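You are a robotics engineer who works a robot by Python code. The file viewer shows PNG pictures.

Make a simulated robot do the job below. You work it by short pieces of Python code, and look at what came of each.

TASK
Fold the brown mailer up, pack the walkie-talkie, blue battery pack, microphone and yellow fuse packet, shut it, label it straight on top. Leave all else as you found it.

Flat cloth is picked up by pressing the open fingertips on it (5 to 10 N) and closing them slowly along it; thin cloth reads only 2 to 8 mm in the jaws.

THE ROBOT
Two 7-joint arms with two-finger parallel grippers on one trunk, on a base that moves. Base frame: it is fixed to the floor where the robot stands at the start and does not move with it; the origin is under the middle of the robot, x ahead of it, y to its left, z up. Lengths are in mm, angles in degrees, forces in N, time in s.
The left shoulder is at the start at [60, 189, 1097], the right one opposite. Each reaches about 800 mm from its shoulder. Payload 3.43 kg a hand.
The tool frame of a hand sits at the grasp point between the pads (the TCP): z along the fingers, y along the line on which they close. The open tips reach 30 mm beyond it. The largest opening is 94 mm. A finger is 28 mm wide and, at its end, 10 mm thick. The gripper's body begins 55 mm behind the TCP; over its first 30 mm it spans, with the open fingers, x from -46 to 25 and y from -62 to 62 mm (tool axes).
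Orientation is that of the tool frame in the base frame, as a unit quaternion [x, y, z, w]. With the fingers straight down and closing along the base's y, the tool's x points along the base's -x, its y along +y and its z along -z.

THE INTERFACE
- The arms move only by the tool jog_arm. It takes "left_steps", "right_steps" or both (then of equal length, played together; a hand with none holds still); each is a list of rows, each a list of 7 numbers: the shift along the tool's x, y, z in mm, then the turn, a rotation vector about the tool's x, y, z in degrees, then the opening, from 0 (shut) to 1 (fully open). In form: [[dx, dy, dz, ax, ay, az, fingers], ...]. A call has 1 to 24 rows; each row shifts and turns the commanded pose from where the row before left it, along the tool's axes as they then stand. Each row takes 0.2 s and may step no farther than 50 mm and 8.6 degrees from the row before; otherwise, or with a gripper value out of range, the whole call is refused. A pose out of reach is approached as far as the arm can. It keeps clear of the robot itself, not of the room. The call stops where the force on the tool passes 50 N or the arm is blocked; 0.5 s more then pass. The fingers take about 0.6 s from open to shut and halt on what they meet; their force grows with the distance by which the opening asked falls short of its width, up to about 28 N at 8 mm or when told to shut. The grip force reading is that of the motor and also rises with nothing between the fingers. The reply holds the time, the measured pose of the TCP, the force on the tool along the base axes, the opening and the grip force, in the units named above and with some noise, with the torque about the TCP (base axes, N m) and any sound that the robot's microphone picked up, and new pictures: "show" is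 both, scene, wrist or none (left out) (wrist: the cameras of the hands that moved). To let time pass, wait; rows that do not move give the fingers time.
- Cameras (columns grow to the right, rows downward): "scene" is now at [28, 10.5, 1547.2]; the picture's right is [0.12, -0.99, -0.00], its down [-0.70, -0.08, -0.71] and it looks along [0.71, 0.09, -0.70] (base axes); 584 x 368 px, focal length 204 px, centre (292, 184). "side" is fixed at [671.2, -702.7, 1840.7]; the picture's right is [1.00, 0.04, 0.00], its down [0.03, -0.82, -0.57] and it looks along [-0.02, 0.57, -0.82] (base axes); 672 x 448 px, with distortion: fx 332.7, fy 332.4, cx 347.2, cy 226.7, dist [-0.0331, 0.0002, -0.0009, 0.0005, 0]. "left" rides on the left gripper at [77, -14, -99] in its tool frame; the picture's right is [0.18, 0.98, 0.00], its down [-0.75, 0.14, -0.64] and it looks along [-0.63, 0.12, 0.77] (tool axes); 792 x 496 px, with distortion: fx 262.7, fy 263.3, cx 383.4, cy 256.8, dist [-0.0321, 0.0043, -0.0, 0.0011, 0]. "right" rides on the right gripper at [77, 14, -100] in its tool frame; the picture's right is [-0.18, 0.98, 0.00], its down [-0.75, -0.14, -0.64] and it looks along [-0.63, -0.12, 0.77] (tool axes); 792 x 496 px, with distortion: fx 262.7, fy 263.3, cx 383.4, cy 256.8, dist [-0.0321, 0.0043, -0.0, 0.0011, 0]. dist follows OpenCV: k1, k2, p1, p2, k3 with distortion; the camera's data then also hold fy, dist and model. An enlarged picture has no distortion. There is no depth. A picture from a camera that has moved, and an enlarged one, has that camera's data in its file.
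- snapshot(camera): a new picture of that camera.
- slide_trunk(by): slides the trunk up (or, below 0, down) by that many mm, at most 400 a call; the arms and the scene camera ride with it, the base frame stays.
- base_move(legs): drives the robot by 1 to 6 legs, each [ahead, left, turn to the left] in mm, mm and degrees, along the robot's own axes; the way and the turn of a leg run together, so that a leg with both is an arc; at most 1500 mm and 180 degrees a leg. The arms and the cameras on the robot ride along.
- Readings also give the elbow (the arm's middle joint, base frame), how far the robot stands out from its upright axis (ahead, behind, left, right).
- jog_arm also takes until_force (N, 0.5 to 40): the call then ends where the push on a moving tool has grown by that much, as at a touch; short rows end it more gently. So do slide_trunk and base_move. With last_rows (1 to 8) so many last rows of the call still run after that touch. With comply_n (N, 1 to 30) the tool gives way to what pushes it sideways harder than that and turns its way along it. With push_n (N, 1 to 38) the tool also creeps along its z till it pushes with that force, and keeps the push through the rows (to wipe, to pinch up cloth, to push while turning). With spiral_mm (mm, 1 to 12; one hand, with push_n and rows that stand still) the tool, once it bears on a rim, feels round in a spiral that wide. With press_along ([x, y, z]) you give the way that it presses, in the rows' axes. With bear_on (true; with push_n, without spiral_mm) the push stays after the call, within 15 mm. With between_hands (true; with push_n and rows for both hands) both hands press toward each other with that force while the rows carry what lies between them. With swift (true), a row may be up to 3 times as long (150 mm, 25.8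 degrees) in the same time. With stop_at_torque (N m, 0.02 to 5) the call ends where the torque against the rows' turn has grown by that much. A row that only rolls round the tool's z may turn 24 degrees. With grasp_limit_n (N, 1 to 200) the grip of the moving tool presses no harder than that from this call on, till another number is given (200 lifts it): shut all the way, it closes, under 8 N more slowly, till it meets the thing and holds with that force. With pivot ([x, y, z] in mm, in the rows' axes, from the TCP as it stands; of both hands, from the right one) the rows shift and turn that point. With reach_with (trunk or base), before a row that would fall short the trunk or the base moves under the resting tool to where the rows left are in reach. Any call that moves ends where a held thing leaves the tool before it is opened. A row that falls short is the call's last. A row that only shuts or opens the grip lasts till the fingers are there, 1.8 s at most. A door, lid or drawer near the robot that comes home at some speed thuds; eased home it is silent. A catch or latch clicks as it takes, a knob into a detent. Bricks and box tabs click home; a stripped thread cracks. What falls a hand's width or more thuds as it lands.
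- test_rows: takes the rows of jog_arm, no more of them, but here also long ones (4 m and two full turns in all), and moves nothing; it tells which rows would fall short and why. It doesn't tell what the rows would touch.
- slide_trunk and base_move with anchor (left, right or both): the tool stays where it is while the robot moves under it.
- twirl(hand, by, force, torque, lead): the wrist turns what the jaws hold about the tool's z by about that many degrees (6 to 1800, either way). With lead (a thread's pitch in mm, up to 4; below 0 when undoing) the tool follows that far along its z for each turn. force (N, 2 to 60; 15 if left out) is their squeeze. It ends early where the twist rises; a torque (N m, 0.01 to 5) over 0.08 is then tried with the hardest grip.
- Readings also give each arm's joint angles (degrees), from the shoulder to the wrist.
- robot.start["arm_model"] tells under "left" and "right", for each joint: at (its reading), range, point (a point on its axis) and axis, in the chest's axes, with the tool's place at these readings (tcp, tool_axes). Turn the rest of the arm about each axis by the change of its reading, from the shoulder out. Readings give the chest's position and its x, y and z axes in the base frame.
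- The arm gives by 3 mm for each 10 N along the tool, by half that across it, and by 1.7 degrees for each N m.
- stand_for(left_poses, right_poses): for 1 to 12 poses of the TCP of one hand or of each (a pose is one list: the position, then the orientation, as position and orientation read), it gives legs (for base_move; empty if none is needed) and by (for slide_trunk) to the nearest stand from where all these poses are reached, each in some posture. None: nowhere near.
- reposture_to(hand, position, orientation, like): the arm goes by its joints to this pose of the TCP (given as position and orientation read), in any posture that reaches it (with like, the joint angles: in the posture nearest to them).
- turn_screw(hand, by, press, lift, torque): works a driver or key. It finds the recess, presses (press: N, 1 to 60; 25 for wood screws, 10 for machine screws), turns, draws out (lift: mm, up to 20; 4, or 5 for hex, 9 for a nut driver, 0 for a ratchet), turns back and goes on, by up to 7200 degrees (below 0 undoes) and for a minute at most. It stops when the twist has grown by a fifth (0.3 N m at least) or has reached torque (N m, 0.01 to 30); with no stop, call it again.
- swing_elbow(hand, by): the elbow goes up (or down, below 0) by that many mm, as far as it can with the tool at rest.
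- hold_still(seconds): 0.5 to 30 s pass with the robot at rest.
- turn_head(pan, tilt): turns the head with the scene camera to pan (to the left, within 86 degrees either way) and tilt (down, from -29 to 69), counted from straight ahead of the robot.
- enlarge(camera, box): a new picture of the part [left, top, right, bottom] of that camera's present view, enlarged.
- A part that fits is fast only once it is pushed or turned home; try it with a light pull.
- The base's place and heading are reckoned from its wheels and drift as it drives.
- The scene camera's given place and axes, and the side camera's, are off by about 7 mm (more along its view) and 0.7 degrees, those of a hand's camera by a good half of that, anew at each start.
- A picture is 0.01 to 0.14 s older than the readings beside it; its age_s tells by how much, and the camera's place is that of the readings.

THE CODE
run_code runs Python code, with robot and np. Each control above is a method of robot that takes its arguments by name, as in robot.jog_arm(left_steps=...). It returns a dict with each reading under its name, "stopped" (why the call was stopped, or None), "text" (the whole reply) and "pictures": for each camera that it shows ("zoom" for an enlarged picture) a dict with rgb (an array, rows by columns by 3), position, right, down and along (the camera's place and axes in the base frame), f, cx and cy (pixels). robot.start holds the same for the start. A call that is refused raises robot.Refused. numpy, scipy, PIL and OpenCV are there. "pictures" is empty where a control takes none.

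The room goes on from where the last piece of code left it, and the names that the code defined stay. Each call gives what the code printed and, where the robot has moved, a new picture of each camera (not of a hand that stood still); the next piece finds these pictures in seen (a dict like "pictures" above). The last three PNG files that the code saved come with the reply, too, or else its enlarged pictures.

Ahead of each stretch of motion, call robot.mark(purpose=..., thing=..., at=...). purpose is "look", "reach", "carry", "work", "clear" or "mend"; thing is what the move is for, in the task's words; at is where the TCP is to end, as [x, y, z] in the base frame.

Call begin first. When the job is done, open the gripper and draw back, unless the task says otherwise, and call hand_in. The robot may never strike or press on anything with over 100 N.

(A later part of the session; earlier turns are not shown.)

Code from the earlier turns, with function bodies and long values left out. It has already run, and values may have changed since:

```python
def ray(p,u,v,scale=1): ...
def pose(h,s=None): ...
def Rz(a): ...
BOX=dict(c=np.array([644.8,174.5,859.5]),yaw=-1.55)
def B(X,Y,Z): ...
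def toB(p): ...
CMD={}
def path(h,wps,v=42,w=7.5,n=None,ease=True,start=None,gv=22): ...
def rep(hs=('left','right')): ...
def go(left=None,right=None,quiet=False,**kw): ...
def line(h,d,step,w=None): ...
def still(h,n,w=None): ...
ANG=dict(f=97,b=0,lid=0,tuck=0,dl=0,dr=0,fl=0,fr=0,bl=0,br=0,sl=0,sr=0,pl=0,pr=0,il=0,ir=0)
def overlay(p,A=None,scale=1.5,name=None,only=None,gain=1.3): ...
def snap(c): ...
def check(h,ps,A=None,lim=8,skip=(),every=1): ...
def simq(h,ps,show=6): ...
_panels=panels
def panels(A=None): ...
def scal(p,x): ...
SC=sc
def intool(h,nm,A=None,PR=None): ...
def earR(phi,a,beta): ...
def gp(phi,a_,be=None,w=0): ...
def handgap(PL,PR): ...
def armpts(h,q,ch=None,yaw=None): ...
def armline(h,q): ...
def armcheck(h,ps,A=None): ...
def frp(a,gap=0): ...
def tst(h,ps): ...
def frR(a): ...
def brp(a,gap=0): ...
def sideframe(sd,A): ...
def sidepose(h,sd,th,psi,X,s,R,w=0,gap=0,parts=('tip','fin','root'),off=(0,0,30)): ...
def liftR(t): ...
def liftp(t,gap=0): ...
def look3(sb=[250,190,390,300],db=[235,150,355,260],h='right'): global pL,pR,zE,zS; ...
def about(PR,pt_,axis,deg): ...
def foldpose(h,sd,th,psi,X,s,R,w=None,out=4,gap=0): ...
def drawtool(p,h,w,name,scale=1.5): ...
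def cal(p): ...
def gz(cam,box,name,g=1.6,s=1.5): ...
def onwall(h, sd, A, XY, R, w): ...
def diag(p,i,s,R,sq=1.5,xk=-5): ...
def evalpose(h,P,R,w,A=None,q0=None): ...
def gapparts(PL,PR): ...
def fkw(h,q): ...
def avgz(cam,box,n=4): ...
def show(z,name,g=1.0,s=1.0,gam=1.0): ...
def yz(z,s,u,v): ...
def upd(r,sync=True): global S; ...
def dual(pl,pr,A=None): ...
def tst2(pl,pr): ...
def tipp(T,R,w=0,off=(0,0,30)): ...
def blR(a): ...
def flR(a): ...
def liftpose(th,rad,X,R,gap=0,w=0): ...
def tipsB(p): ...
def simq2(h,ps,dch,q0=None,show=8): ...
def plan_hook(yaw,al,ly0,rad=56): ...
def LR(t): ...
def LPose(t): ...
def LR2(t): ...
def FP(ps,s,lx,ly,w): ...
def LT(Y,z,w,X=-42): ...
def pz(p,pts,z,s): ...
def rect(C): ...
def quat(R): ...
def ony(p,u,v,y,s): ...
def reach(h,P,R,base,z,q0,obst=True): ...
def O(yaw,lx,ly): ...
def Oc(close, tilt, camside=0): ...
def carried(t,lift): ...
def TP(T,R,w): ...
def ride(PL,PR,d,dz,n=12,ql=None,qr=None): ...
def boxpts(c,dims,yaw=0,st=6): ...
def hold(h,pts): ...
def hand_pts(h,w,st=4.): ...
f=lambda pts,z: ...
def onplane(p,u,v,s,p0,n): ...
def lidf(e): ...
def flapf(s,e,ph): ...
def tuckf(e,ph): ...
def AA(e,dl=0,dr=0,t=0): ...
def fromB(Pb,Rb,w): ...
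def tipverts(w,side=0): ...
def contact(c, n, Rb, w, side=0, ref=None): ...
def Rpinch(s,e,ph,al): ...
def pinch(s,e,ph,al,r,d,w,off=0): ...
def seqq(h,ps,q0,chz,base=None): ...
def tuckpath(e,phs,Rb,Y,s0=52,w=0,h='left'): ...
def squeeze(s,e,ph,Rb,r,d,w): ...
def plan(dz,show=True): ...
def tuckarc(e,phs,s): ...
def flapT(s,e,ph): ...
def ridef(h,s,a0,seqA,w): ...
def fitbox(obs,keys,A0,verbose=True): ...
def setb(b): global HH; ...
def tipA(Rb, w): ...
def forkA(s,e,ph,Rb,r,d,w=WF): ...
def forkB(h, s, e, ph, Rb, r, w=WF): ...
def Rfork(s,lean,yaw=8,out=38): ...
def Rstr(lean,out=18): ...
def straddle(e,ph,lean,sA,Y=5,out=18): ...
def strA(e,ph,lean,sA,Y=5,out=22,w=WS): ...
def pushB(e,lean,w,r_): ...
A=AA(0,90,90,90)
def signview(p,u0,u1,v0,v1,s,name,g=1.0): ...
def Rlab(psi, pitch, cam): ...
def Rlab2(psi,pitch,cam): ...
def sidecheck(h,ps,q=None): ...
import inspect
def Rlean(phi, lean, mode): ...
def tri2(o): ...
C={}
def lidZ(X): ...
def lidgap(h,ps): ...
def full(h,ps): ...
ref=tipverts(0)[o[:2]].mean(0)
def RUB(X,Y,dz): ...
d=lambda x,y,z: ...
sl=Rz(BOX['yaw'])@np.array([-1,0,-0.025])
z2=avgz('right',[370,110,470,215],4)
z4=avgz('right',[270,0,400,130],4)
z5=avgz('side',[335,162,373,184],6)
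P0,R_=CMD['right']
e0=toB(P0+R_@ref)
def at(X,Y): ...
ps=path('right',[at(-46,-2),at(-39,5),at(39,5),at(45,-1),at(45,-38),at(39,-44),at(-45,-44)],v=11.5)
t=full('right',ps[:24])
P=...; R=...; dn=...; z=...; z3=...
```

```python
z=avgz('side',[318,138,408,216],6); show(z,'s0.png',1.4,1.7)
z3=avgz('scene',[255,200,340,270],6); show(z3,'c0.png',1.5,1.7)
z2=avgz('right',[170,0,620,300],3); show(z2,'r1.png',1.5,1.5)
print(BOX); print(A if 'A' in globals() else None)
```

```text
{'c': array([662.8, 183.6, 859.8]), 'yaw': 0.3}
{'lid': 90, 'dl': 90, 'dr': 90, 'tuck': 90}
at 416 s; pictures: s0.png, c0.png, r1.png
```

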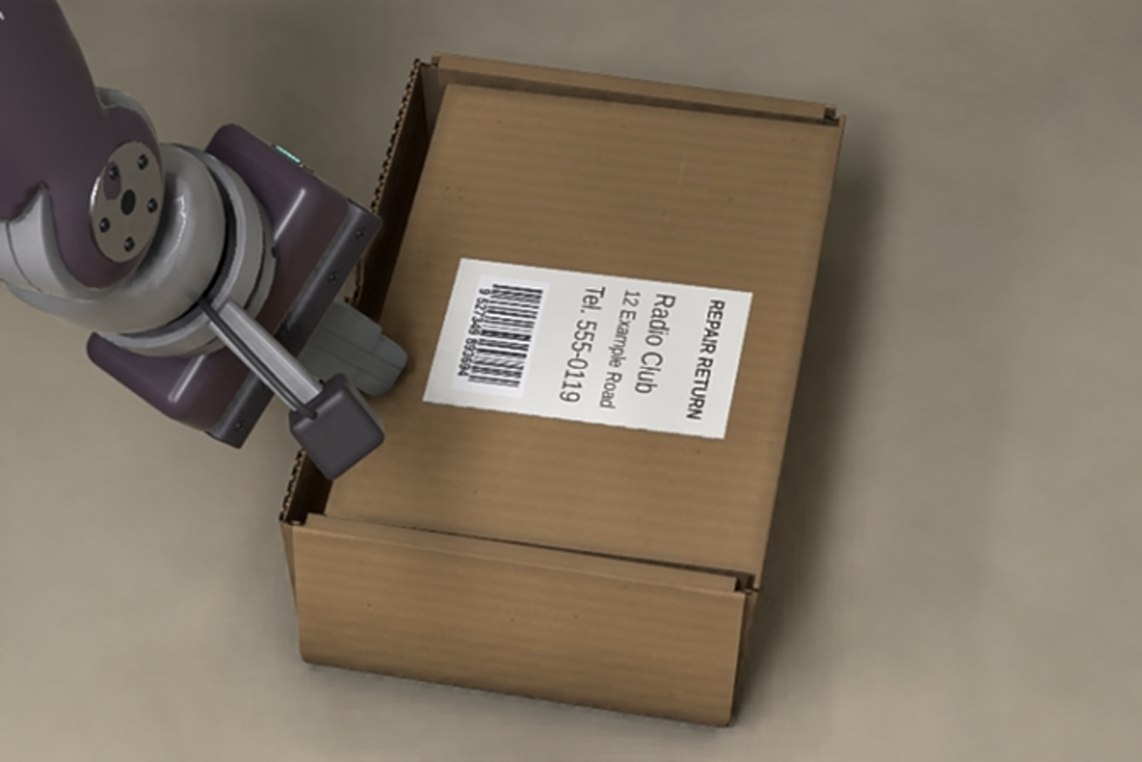

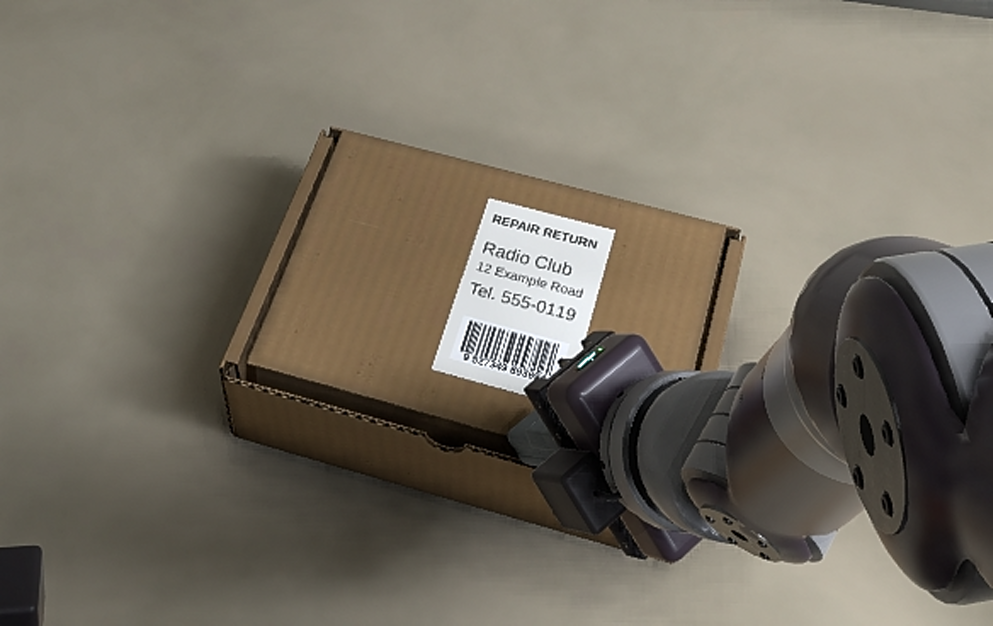

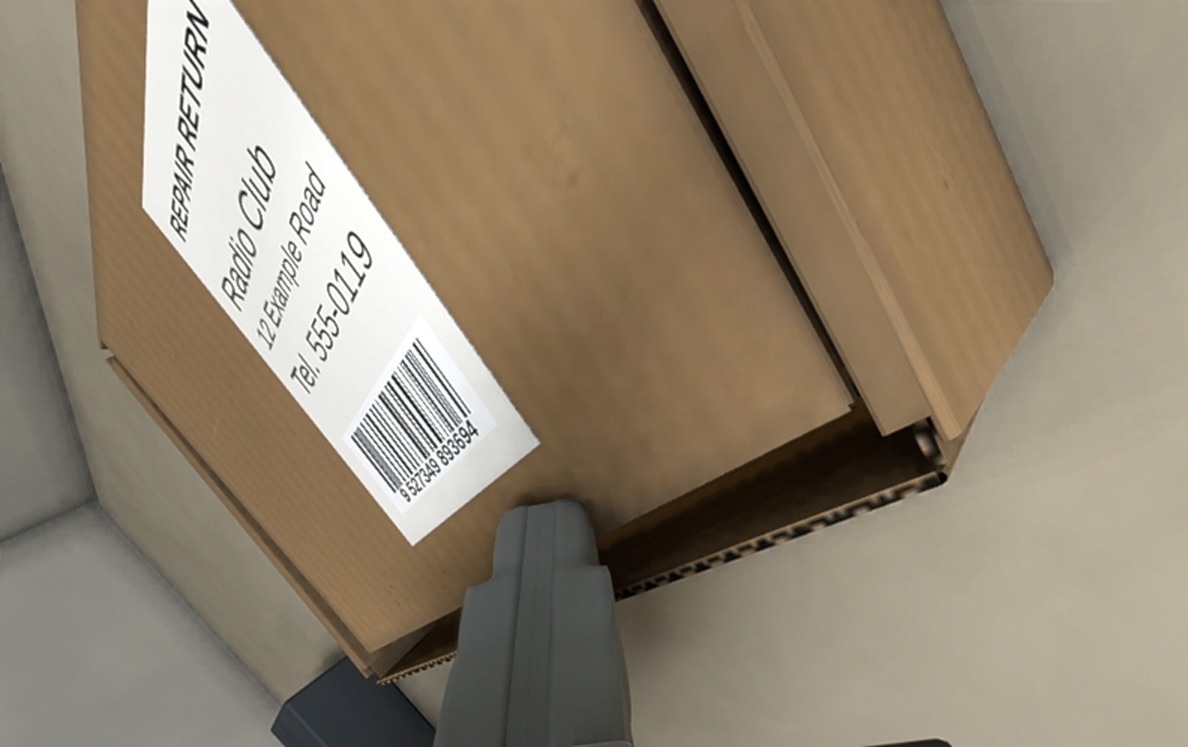

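```python
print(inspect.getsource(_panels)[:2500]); print(ANG)
cs=cal(z);cc=scal(z3,SC);cr=cal(z2)
BOX0=dict(c=BOX['c'].copy(),yaw=BOX['yaw'])
br=pz(cs,[(303,661),(732,725)],860,1.7);print('right wall foot',br,np.degrees(np.arctan2(*(br[1]-br[0])[[1,0]])))
for k,o in {'lidFL':[(cs,447,84,1.7),(cc,247,364,1.7),(cr,369,651,1.5)],
            'lidBL':[(cs,840,125,1.7),(cc,343,130,1.7),(cr,101,346,1.5)],
            'labNL':[(cs,461,259,1.7),(cc,431,369,1.7),(cr,412,545,1.5)],
            'labNR':[(cs,422,401,1.7),(cr,539,443,1.5)],
            'labFL':[(cs,753,292,1.7),(cc,489,199,1.7),(cr,143,207,1.5)],
            'labFR':[(cs,724,438,1.7),(cc,615,230,1.7)],
            'frontR':[(cs,281,519,1.7),(cr,946,480,1.5)],
            'frontL':[(cs,416,61,1.7),(cc,221,374,1.7),(cr,379,683,1.5)],
            'sideFR':[(cs,291,526,1.7),(cr,958,437,1.5)],
            'sideFL':[(cs,433,54,1.7),(cc,221,363,1.7)],
            'sideBL':[(cs,833,105,1.7),(cc,323,132,1.7)],
            'sideBR':[(cs,744,592,1.7),(cc,746,238,1.7)]}.items():
    x,e=tri2(o);C[k]=x;print(k,x,e)
```

```text
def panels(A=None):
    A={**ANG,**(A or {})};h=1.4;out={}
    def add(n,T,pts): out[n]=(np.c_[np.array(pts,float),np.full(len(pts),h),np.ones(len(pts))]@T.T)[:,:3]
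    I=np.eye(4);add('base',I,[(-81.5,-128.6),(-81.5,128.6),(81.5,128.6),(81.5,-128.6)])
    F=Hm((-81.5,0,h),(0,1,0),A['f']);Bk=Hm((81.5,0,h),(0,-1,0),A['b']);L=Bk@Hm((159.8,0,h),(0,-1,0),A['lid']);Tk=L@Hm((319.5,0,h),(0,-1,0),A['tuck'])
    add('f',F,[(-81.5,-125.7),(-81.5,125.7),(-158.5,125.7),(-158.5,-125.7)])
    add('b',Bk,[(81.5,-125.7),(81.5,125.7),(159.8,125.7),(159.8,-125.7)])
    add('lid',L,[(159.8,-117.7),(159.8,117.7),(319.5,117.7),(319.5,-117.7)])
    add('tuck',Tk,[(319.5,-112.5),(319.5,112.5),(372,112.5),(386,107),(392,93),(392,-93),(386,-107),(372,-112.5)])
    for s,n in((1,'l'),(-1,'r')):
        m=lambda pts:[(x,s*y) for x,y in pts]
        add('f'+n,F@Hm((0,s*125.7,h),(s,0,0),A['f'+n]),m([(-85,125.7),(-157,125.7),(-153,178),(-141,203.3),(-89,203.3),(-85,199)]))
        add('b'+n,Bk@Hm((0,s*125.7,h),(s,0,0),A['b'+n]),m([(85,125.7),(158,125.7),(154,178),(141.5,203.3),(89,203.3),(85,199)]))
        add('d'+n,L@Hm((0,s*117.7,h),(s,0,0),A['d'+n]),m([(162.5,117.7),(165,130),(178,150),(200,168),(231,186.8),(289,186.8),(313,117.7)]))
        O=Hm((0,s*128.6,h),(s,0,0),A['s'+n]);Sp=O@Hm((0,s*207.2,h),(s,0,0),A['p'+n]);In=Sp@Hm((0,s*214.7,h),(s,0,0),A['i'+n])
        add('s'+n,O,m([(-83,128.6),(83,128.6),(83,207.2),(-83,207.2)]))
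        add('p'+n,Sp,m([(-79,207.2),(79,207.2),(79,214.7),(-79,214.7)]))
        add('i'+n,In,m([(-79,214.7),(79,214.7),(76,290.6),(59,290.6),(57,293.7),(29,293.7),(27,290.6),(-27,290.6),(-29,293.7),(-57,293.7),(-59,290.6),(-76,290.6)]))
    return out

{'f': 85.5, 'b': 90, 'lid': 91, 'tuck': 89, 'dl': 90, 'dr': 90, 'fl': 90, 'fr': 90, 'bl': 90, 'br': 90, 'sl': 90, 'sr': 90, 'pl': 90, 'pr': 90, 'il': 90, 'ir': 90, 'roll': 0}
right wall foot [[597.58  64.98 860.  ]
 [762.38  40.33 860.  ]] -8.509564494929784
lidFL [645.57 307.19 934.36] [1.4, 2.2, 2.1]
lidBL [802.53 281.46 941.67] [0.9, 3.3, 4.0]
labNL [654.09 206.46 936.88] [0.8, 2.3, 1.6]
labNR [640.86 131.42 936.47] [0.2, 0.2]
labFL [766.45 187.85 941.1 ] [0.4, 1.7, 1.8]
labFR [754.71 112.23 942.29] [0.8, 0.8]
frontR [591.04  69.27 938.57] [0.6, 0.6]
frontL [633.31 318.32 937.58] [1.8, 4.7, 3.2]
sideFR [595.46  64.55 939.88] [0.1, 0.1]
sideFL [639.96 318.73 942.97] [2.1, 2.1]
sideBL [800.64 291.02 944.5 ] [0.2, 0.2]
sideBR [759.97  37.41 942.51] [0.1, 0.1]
at 416 s; pictures: none, as the robot has not moved
```

```python
BOX['c']=np.array([701.5,180.0,859.8]);BOX['yaw']=-9.4
CMD['right']=pose('right');P0,R_=CMD['right']
ps=[(P0+np.array(d),R_,0) for d in[(0,0,3),(0,0,10),(0,0,22),(0,0,34),(0,0,40)]]
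t=full('right',ps);print(t[:200])
robot.mark(purpose='clear',thing='label',at=list(map(float,ps[-1][0])))
r=go(right=ps)
z=avgz('side',[318,138,408,216],6); show(z,'s0.png',1.4,1.7)
z3=avgz('scene',[255,200,340,270],6); show(z3,'c0.png',1.5,1.7)
z2=avgz('right',[170,0,620,300],3); show(z2,'r1.png',1.5,1.5)
```

```text
every row is in reach
right tcp [ 610.1  133.3 1005.1] tipsB [-72.48 -45.95 121.38] err [-2.   0.8  0.2] [-0.27  0.41  0.24] F [-0.5, -0.1, 0.2] T [-0.01, -0.03, -0.01] w 0.0 g 21.9 q [-17  45  64  52 -50 -23 -69]
t 418.0 stopped: None {"right joints allow a turn about the tool's z of": [260.0, -150.0], 'stops so far': '2, the hardest at 67 N'}
at 418 s; pictures: scene, right, side, s0.png, c0.png, r1.png
```

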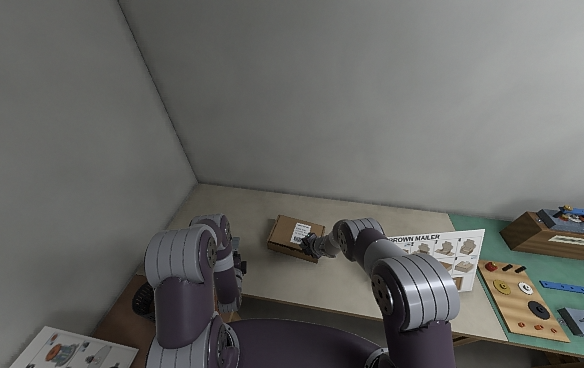

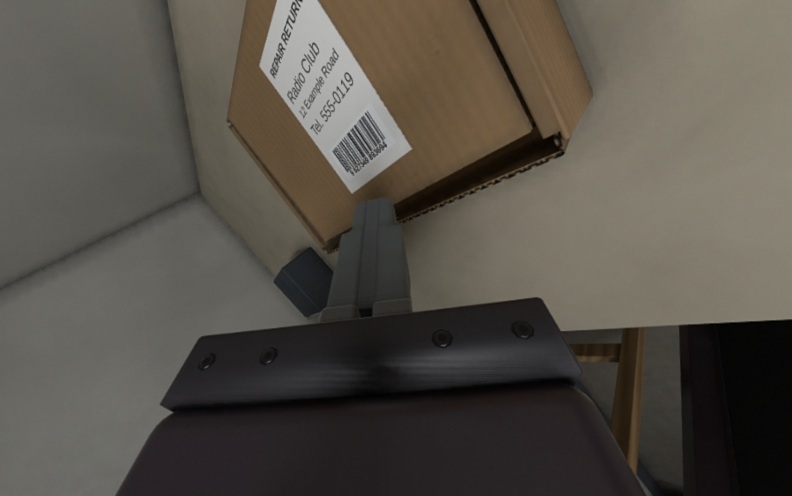

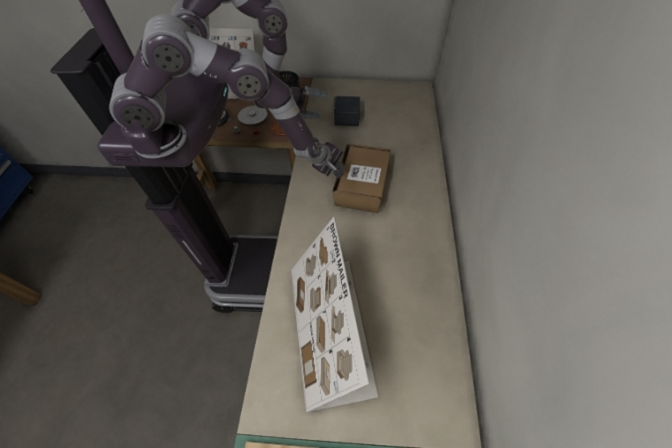

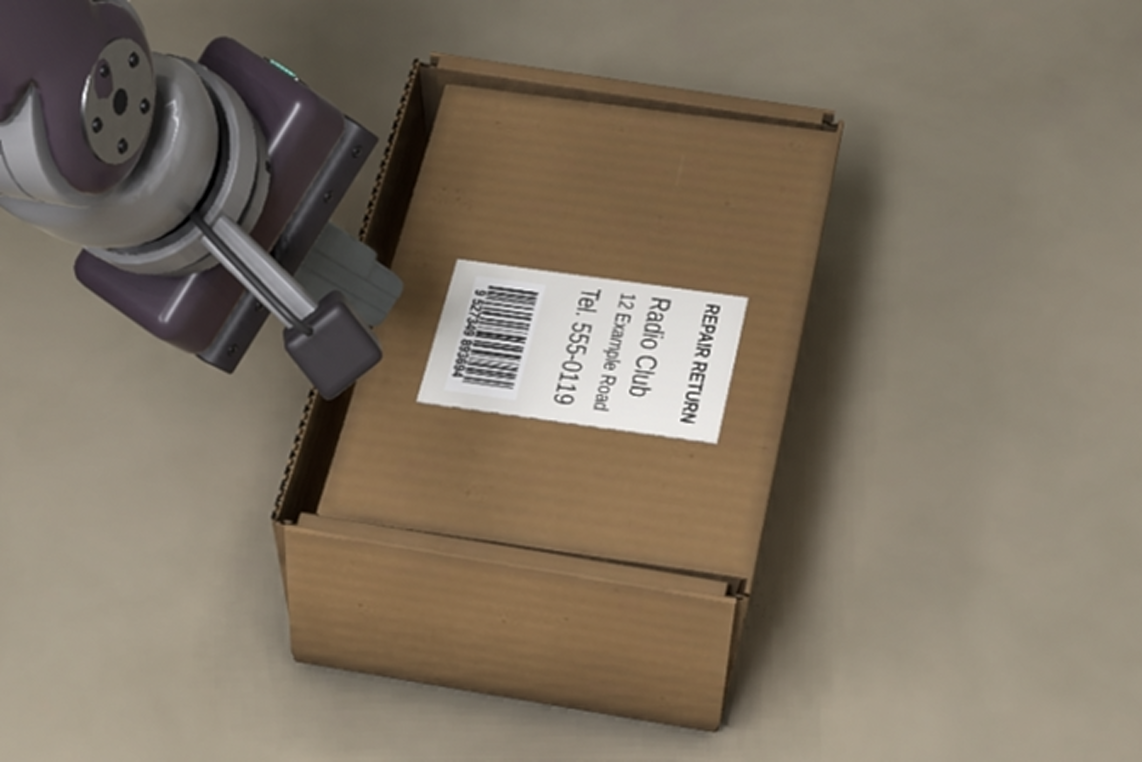

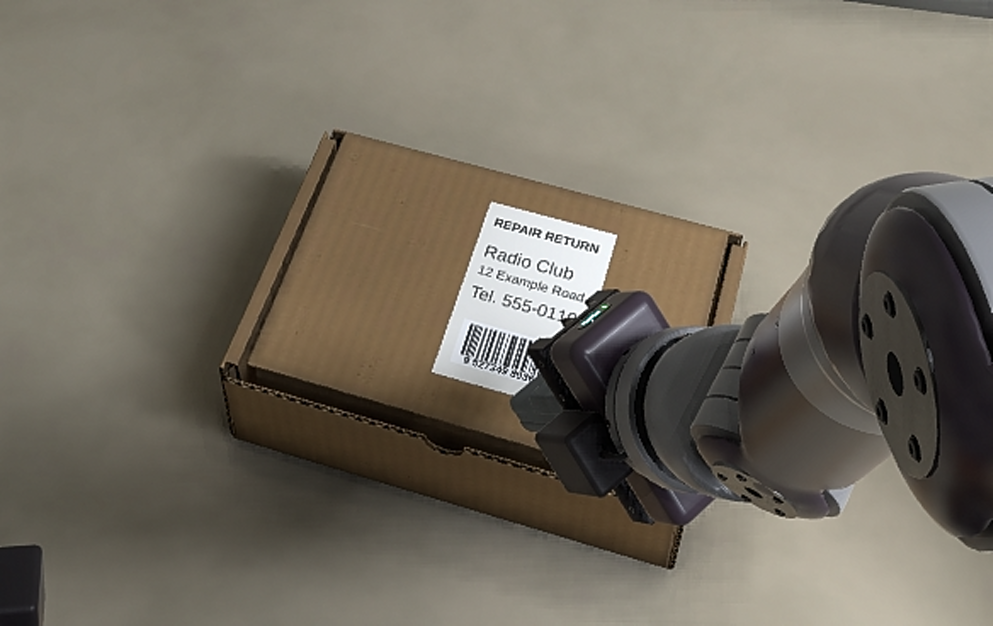

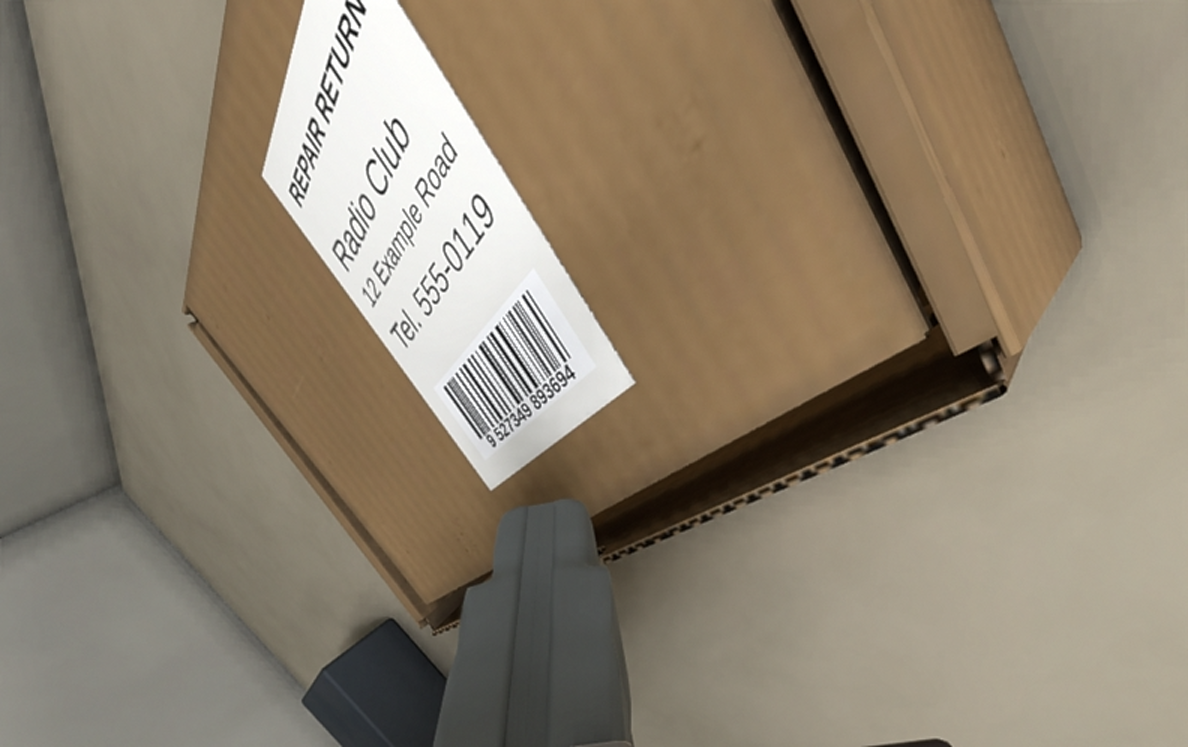

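```python
cs=cal(z);cc=scal(z3,SC);cr=cal(z2)
def fitbox(obs,A0):
    from scipy.optimize import least_squares
    def model(x):
        A_={**A0,'f':x[3],'b':x[4],'lid':x[5]};PN=panels(A_)
        M={'sideFL':(-83,130,80),'sideFR':(-83,-130,80),'sideBL':(83,130,80),'sideBR':(83,-130,80),'footFR':(-83,-130,1),'footBR':(83,-130,1),
           'frontL':PN['f'][2]+[-1.4,0,0],'frontR':PN['f'][3]+[-1.4,0,0],'lidFL':PN['lid'][2]+[0,0,1.4],'lidFR':PN['lid'][3]+[0,0,1.4],'lidBL':PN['lid'][1]+[0,0,1.4],'lidBR':PN['lid'][0]+[0,0,1.4]}
        return {k:np.array([x[0],x[1],859.8])+Rz(x[2])@np.array(v,float) for k,v in M.items()}
    def res(x):
        M=model(x);out=[]
        for k,p,u,v,s in obs:
            c,d=ray(p,u,v,s);e=M[k]-c;out+=list(e-d*(e@d))
        return np.array(out)
    r=least_squares(res,[*BOX['c'][:2],BOX['yaw'],86,88,93]);return r.x,np.linalg.norm(res(r.x).reshape(-1,3),axis=1)
obs=[('footFR',cs,295,660,1.7),('footBR',cs,718,730,1.7),('sideFR',cs,285,526,1.7),('sideBR',cs,738,597,1.7),('sideFL',cs,431,55,1.7),('sideBL',cs,831,110,1.7),
     ('frontR',cs,273,519,1.7),('frontL',cs,414,61,1.7),('lidFL',cs,444,85,1.7),('lidBL',cs,836,129,1.7)]
print(fitbox(obs,ANG))
obs=[('sideFL',cc,221,364,1.7),('sideBL',cc,325,135,1.7),('sideBR',cc,747,243,1.7),('frontL',cc,222,378,1.7),('lidFL',cc,248,365,1.7),('lidBL',cc,345,133,1.7),('lidBR',cc,729,232,1.7)]
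print(fitbox(obs,ANG))
obs=[('sideFR',cr,1021,352,1.5),('frontR',cr,1006,391,1.5),('lidFR',cr,928,331,1.5),('lidFL',cr,428,603,1.5),('lidBL',cr,186,311,1.5),('sideBL',cr,191,326,1.5),('frontL',cr,435,635,1.5),('footFR',cr,1081,245,1.5)]
print(fitbox(obs,ANG))
```

```text
(array([697.32, 178.84,  -9.56,  85.51,  87.04,  95.03]), array([0.7 , 0.67, 0.54, 0.6 , 0.96, 0.48, 0.35, 0.23, 0.49, 0.54]))
(array([699.77, 178.34, -10.27,  86.18,  86.8 ,  96.13]), array([1.67, 2.12, 0.94, 0.87, 0.12, 0.62, 0.45]))
(array([698.08, 178.24,  -9.73,  85.64,  87.15,  95.78]), array([0.19, 0.3 , 1.09, 0.69, 1.5 , 2.47, 1.75, 0.26]))
at 418 s; pictures: none, as the robot has not moved
```

```python
BOX['c']=np.array([699.6,178.7,859.8]);BOX['yaw']=-9.7
ANG.update(f=85.6,b=87.0,lid=95.5,tuck=85)
za=avgz('right',[450,95,580,190],8); show(za,'r1.png',3.5,1.4,0.8)
zb=avgz('scene',[264,232,304,258],8); show(zb,'c0.png',2.5,1.7,0.8)
zc=avgz('side',[338,142,362,160],8); show(zc,'s0.png',2.5,1.5,0.8)
```

```text
at 418 s; pictures: r1.png, c0.png, s0.png
```

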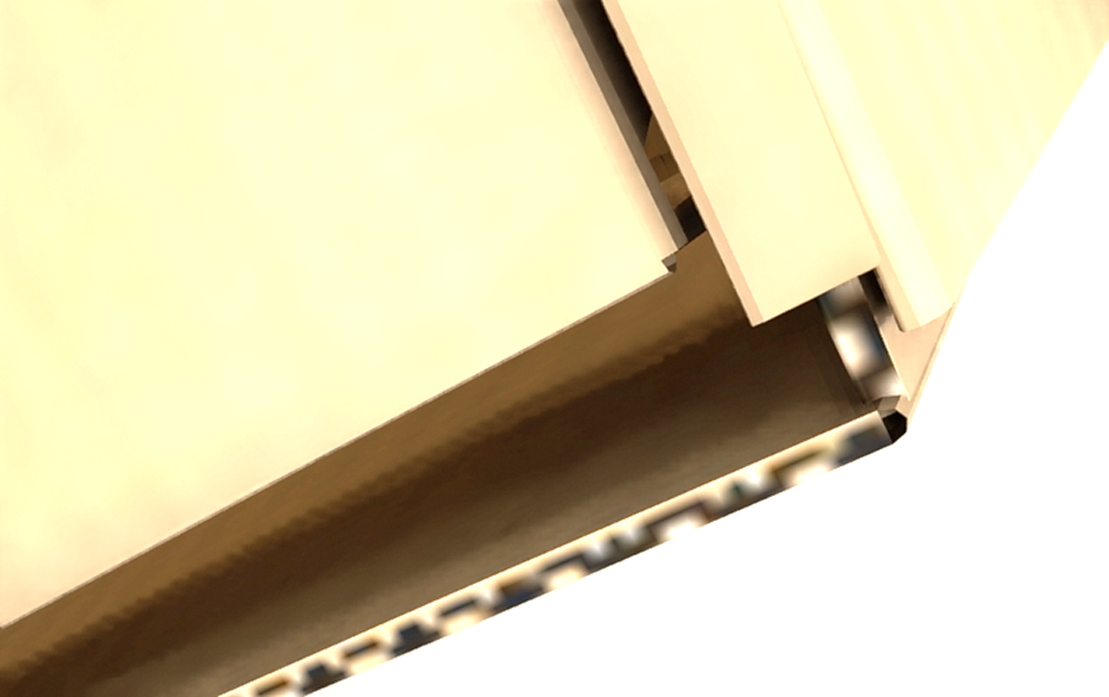

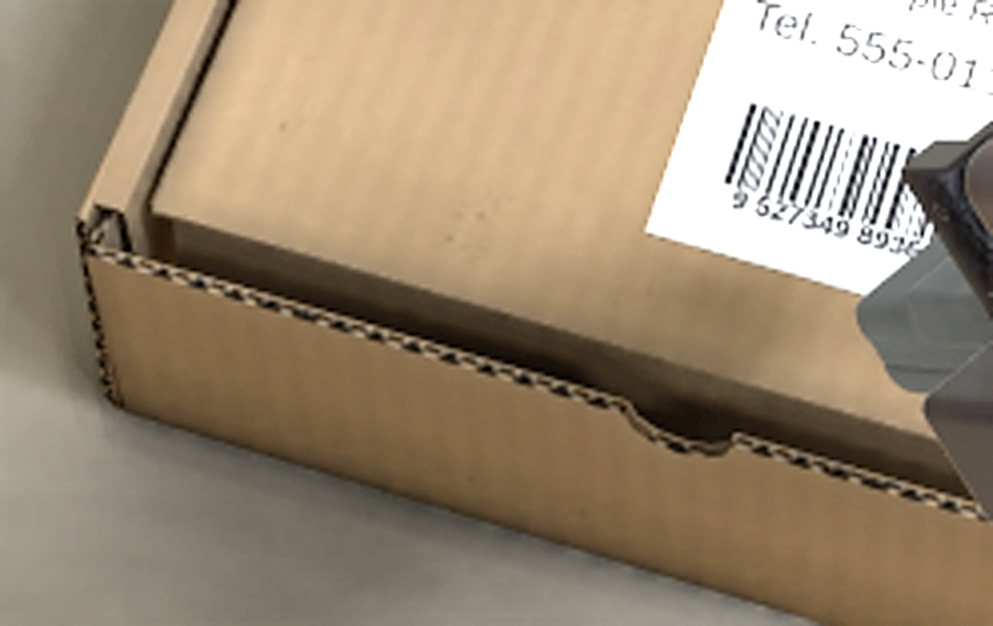

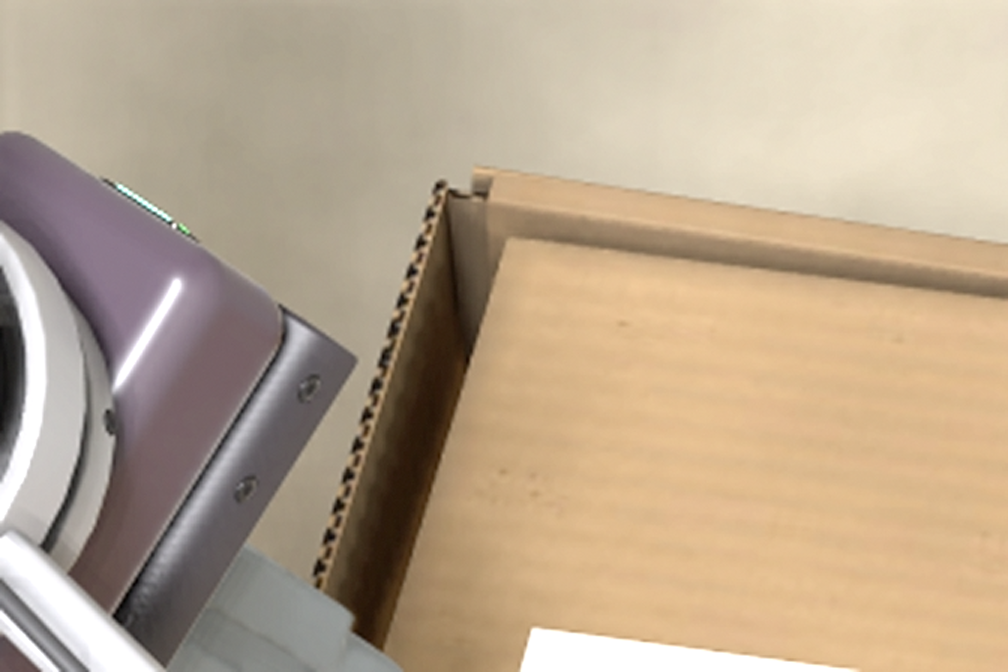

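```python
ca=cal(za);print('cam',toB(ca['position']))
ey=Rz(BOX['yaw'])@np.array([0,1.,0])
for uv in[(668,272),(680,250),(705,232)]:
    print(uv,toB(onplane(ca,*uv,1.4,B(0,-112.5,0),ey)))
for uv in[(735,310),(600,372),(300,520),(20,665)]:
    print('band',uv,toB(pz(ca,[uv],862.6,1.4)[0]))
for uv in[(662,262),(300,465),(5,625)]:
    print('lid edge',uv,toB(pz(ca,[uv],934.4,1.4)[0]))
for tk in(75,85,100):
    PN=panels({'tuck':tk});print(tk,PN['tuck'][[0,7,6,5]])
im=overlay(za,{'tuck':82},scale=1.4,name='r1.png',only=['tuck','lid','f'],gain=3.0)
```

```text
cam [ -55.24 -162.39  214.55]
(668, 272) [ -77.77 -112.5    59.83]
(680, 250) [ -77.35 -112.5    56.  ]
(705, 232) [ -77.9 -112.5   50. ]
band (735, 310) [-92.34 -97.76   2.8 ]
band (600, 372) [-91.74 -85.12   2.8 ]
band (300, 520) [-91.18 -50.72   2.8 ]
band (20, 665) [-91.31  -7.68   2.8 ]
lid edge (662, 262) [ -74.88 -117.2    74.6 ]
lid edge (300, 465) [-75.28 -90.58  74.6 ]
lid edge (5, 625) [-75.32 -60.91  74.6 ]
75 [[ -73.95 -112.5    72.63]
 [ -85.31 -112.5    21.37]
 [ -88.34 -107.      7.7 ]
 [ -89.64  -93.      1.85]]
85 [[ -73.95 -112.5    72.63]
 [ -76.24 -112.5    20.18]
 [ -76.85 -107.      6.19]
 [ -77.11  -93.      0.2 ]]
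100 [[ -73.95 -112.5    72.63]
 [ -62.59 -112.5    21.37]
 [ -59.56 -107.      7.7 ]
 [ -58.26  -93.      1.85]]
at 418 s; pictures: r1.png
```

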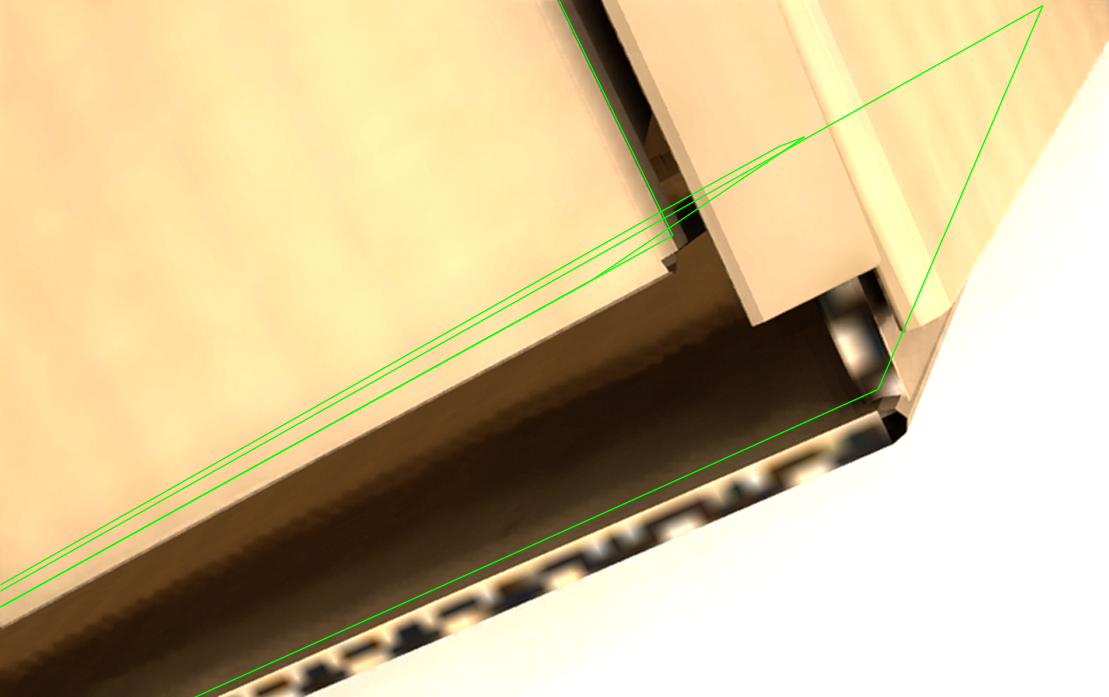

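```python
cb=cal(scal(zb,SC)) if False else scal(zb,SC)
print('tuck left edge',[toB(onplane(cb,*uv,1.7,B(0,112.5,0),ey)) for uv in[(175,222),(175,262)]])
def lidZ(X): return 74.6+(X+75)*0.044
RR=CMD['right'][1]
def RUB2(X,Y,dz): return (B(X,Y,lidZ(X)+dz)-RR@ref,RR,0)
RF=Rz(BOX['yaw'])@Rlab2(0,20,1)
pl_=path('left',[TP(B(-140,110,110),Rz(BOX['yaw'])@Rlab2(8,20,1),25),TP(B(-116,44,62),RF,0),TP(B(-97,42,57),RF,0)],v=36)
pr_=path('right',[RUB2(-30,25,30),RUB2(-10,42,5)],v=22,n=len(pl_))
t=tst2(pl_,pr_);print(len(pl_),len(pr_),t);simq('left',pl_,4);simq('right',pr_,3);dual(pl_,pr_);check('left',pl_,lim=15);check('right',pr_,lim=15);sidecheck('left',pl_)
```

```text
tuck left edge [array([-73.44, 112.5 ,  74.1 ]), array([-75.49, 112.5 ,  61.69])]
8 8 every row is in reach
    0 [ 13  51  72  82   1 -96 -95   0]
    2 [  6  60  68  73   0 -93 -94   0]
    5 [ -7  77  60  59  -1 -86 -91   0]
    7 [-10  83  55  53   0 -81 -90   0]
    max step [4.59 5.63 3.05 4.99 1.14 2.62 1.57] max err 0.0
    0 [-18  47  63  51 -50 -23 -68   0]
    4 [-23  63  43  48 -58 -17 -54   0]
    7 [-24  79  25  47 -69 -15 -42   0]
    max step [1.47 6.42 7.48 1.12 4.11 1.65 4.76] max err 0.0
  arms, hands, L-lid, R-lid, R-sign [103.  70. 202. 152. 197.] [7 7 7 7 0]
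left 8 rows; near: {'f': (5.7, 'tip+', 7)}
right 8 rows; near: {'lid': (5.4, 'tip+', 7)}
{('top', 'hand'): (40, 7)}
at 418 s; pictures: scene, side
```

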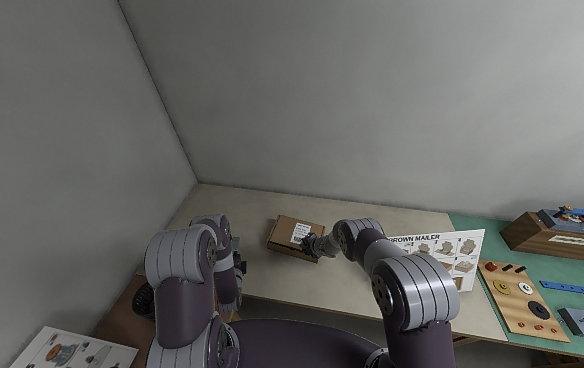

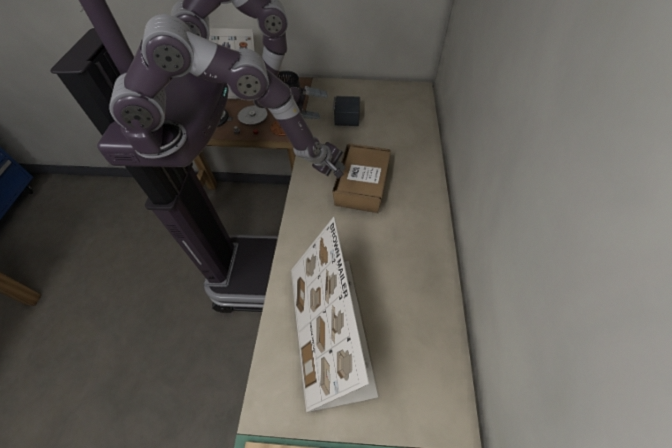

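```python
robot.mark(purpose='mend',thing='brown mailer',at=list(map(float,pl_[-1][0])))
r=go(left=pl_,right=pr_)
dn=[float(v) for v in CMD['right'][1].T@np.array([0,0,-1.])]
robot.mark(purpose='mend',thing='brown mailer',at=list(map(float,RUB2(-10,42,-1)[0])))
r=go(right=still('right',6),push_n=10,press_along=dn,bear_on=True)
P,R=pose('right');print('edge',toB(P+R@ref),lidZ(-10))
ex=Rz(BOX['yaw'])@np.array([1.,0,0])
if not r['stopped']:
    fw=[float(v) for v in CMD['left'][1].T@ex]
    robot.mark(purpose='mend',thing='brown mailer',at=list(map(float,CMD['left'][0]+ex*10)))
    r=go(left=still('left',8),push_n=6,press_along=fw,bear_on=True);rep(['right'])
z=avgz('side',[318,138,408,216],4); show(z,'s0.png',1.4,1.7)
z3=avgz('scene',[255,200,340,270],4); show(z3,'c0.png',1.5,1.7)
z2=snap('right'); show(z2,'r1.png',1.5,1.5)
```

```text
left tcp [583.7 242.3 925.5] tipsB [-96.75  43.08  55.48] err [ 0.42  1.11 -1.56] [-0.16 -0.05 -0.11] F [-0.6, -0.2, 0.7] T [0.03, 0.02, -0.01] w 0.0 g 21.1 q [-10  82  56  52   0 -81 -90]
right tcp [686.9 213.6 971.2] tipsB [-8.45 47.37 87.46] err [-2.49 -0.91 -0.92] [-0.22  0.55  0.17] F [0.3, 0.3, -0.1] T [0.0, -0.02, 0.01] w 0.0 g 21.5 q [-24  78  25  47 -70 -15 -41]
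t 420.1 stopped: None {"left joints allow a turn about the tool's z of": [80.0, -260.0], "right joints allow a turn about the tool's z of": [220.0, -190.0], 'stops so far': '2, the hardest at 67 N'}
>>> 421.8 {'right_still pressing with': 10}
right tcp [687.2 212.6 966.2] tipsB [-7.92 46.58 82.59] err [0. 0. 0.] [0. 0. 0.] F [-0.8, -1.3, 10.9] T [0.02, 0.0, -0.04] w 0.0 g 21.8 q [-24  79  25  46 -70 -15 -42]
t 421.8 stopped: None {'left_mean force': [0.06, -0.19, 0.32], 'right_mean force': [-1.39, -0.94, 7.84], 'right_still pressing with': 10, "right joints allow a turn about the tool's z of": [220.0, -190.0], 'stops so far': '2, the hardest at 67 N'}
edge [-12.03  39.79  76.51] 77.46
>>> 423.8 {'left_still pressing with': 6, 'right_still pressing with': 10}
left tcp [594.3 240.6 927.6] tipsB [-85.98  43.19  57.69] err [0. 0. 0.] [0. 0. 0.] F [-3.8, 1.7, 3.4] T [0.0, -0.06, 0.04] w 0.0 g 21.8 q [-10  83  54  51   0 -79 -90]
t 423.8 stopped: None {'left_mean force': [-2.5, 0.97, 0.9], 'left_still pressing with': 6, 'right_mean force': [-0.38, -1.93, 9.57], 'right_still pressing with': 10, "left joints allow a turn about the tool's z of": [80.0, -260.0], 'stops so far': '2, the hardest at 67 N'}
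right tcp [687.2 212.7 966.1] tipsB [-7.91 46.62 82.46] err [ 0.   0.1 -0.1] [-0.19 -0.08  0.09] F [-0.1, -2.4, 10.9] T [0.01, -0.05, -0.02] w 0.0 g 21.9 q [-24  79  25  46 -70 -15 -42]
t 423.8 stopped: None {'left_mean force': [-2.5, 0.97, 0.9], 'left_still pressing with': 6, 'right_mean force': [-0.38, -1.93, 9.57], 'right_still pressing with': 10, "left joints allow a turn about the tool's z of": [80.0, -260.0], 'stops so far': '2, the hardest at 67 N'}
at 424 s; pictures: scene, right, left, side, s0.png, c0.png, r1.png
```

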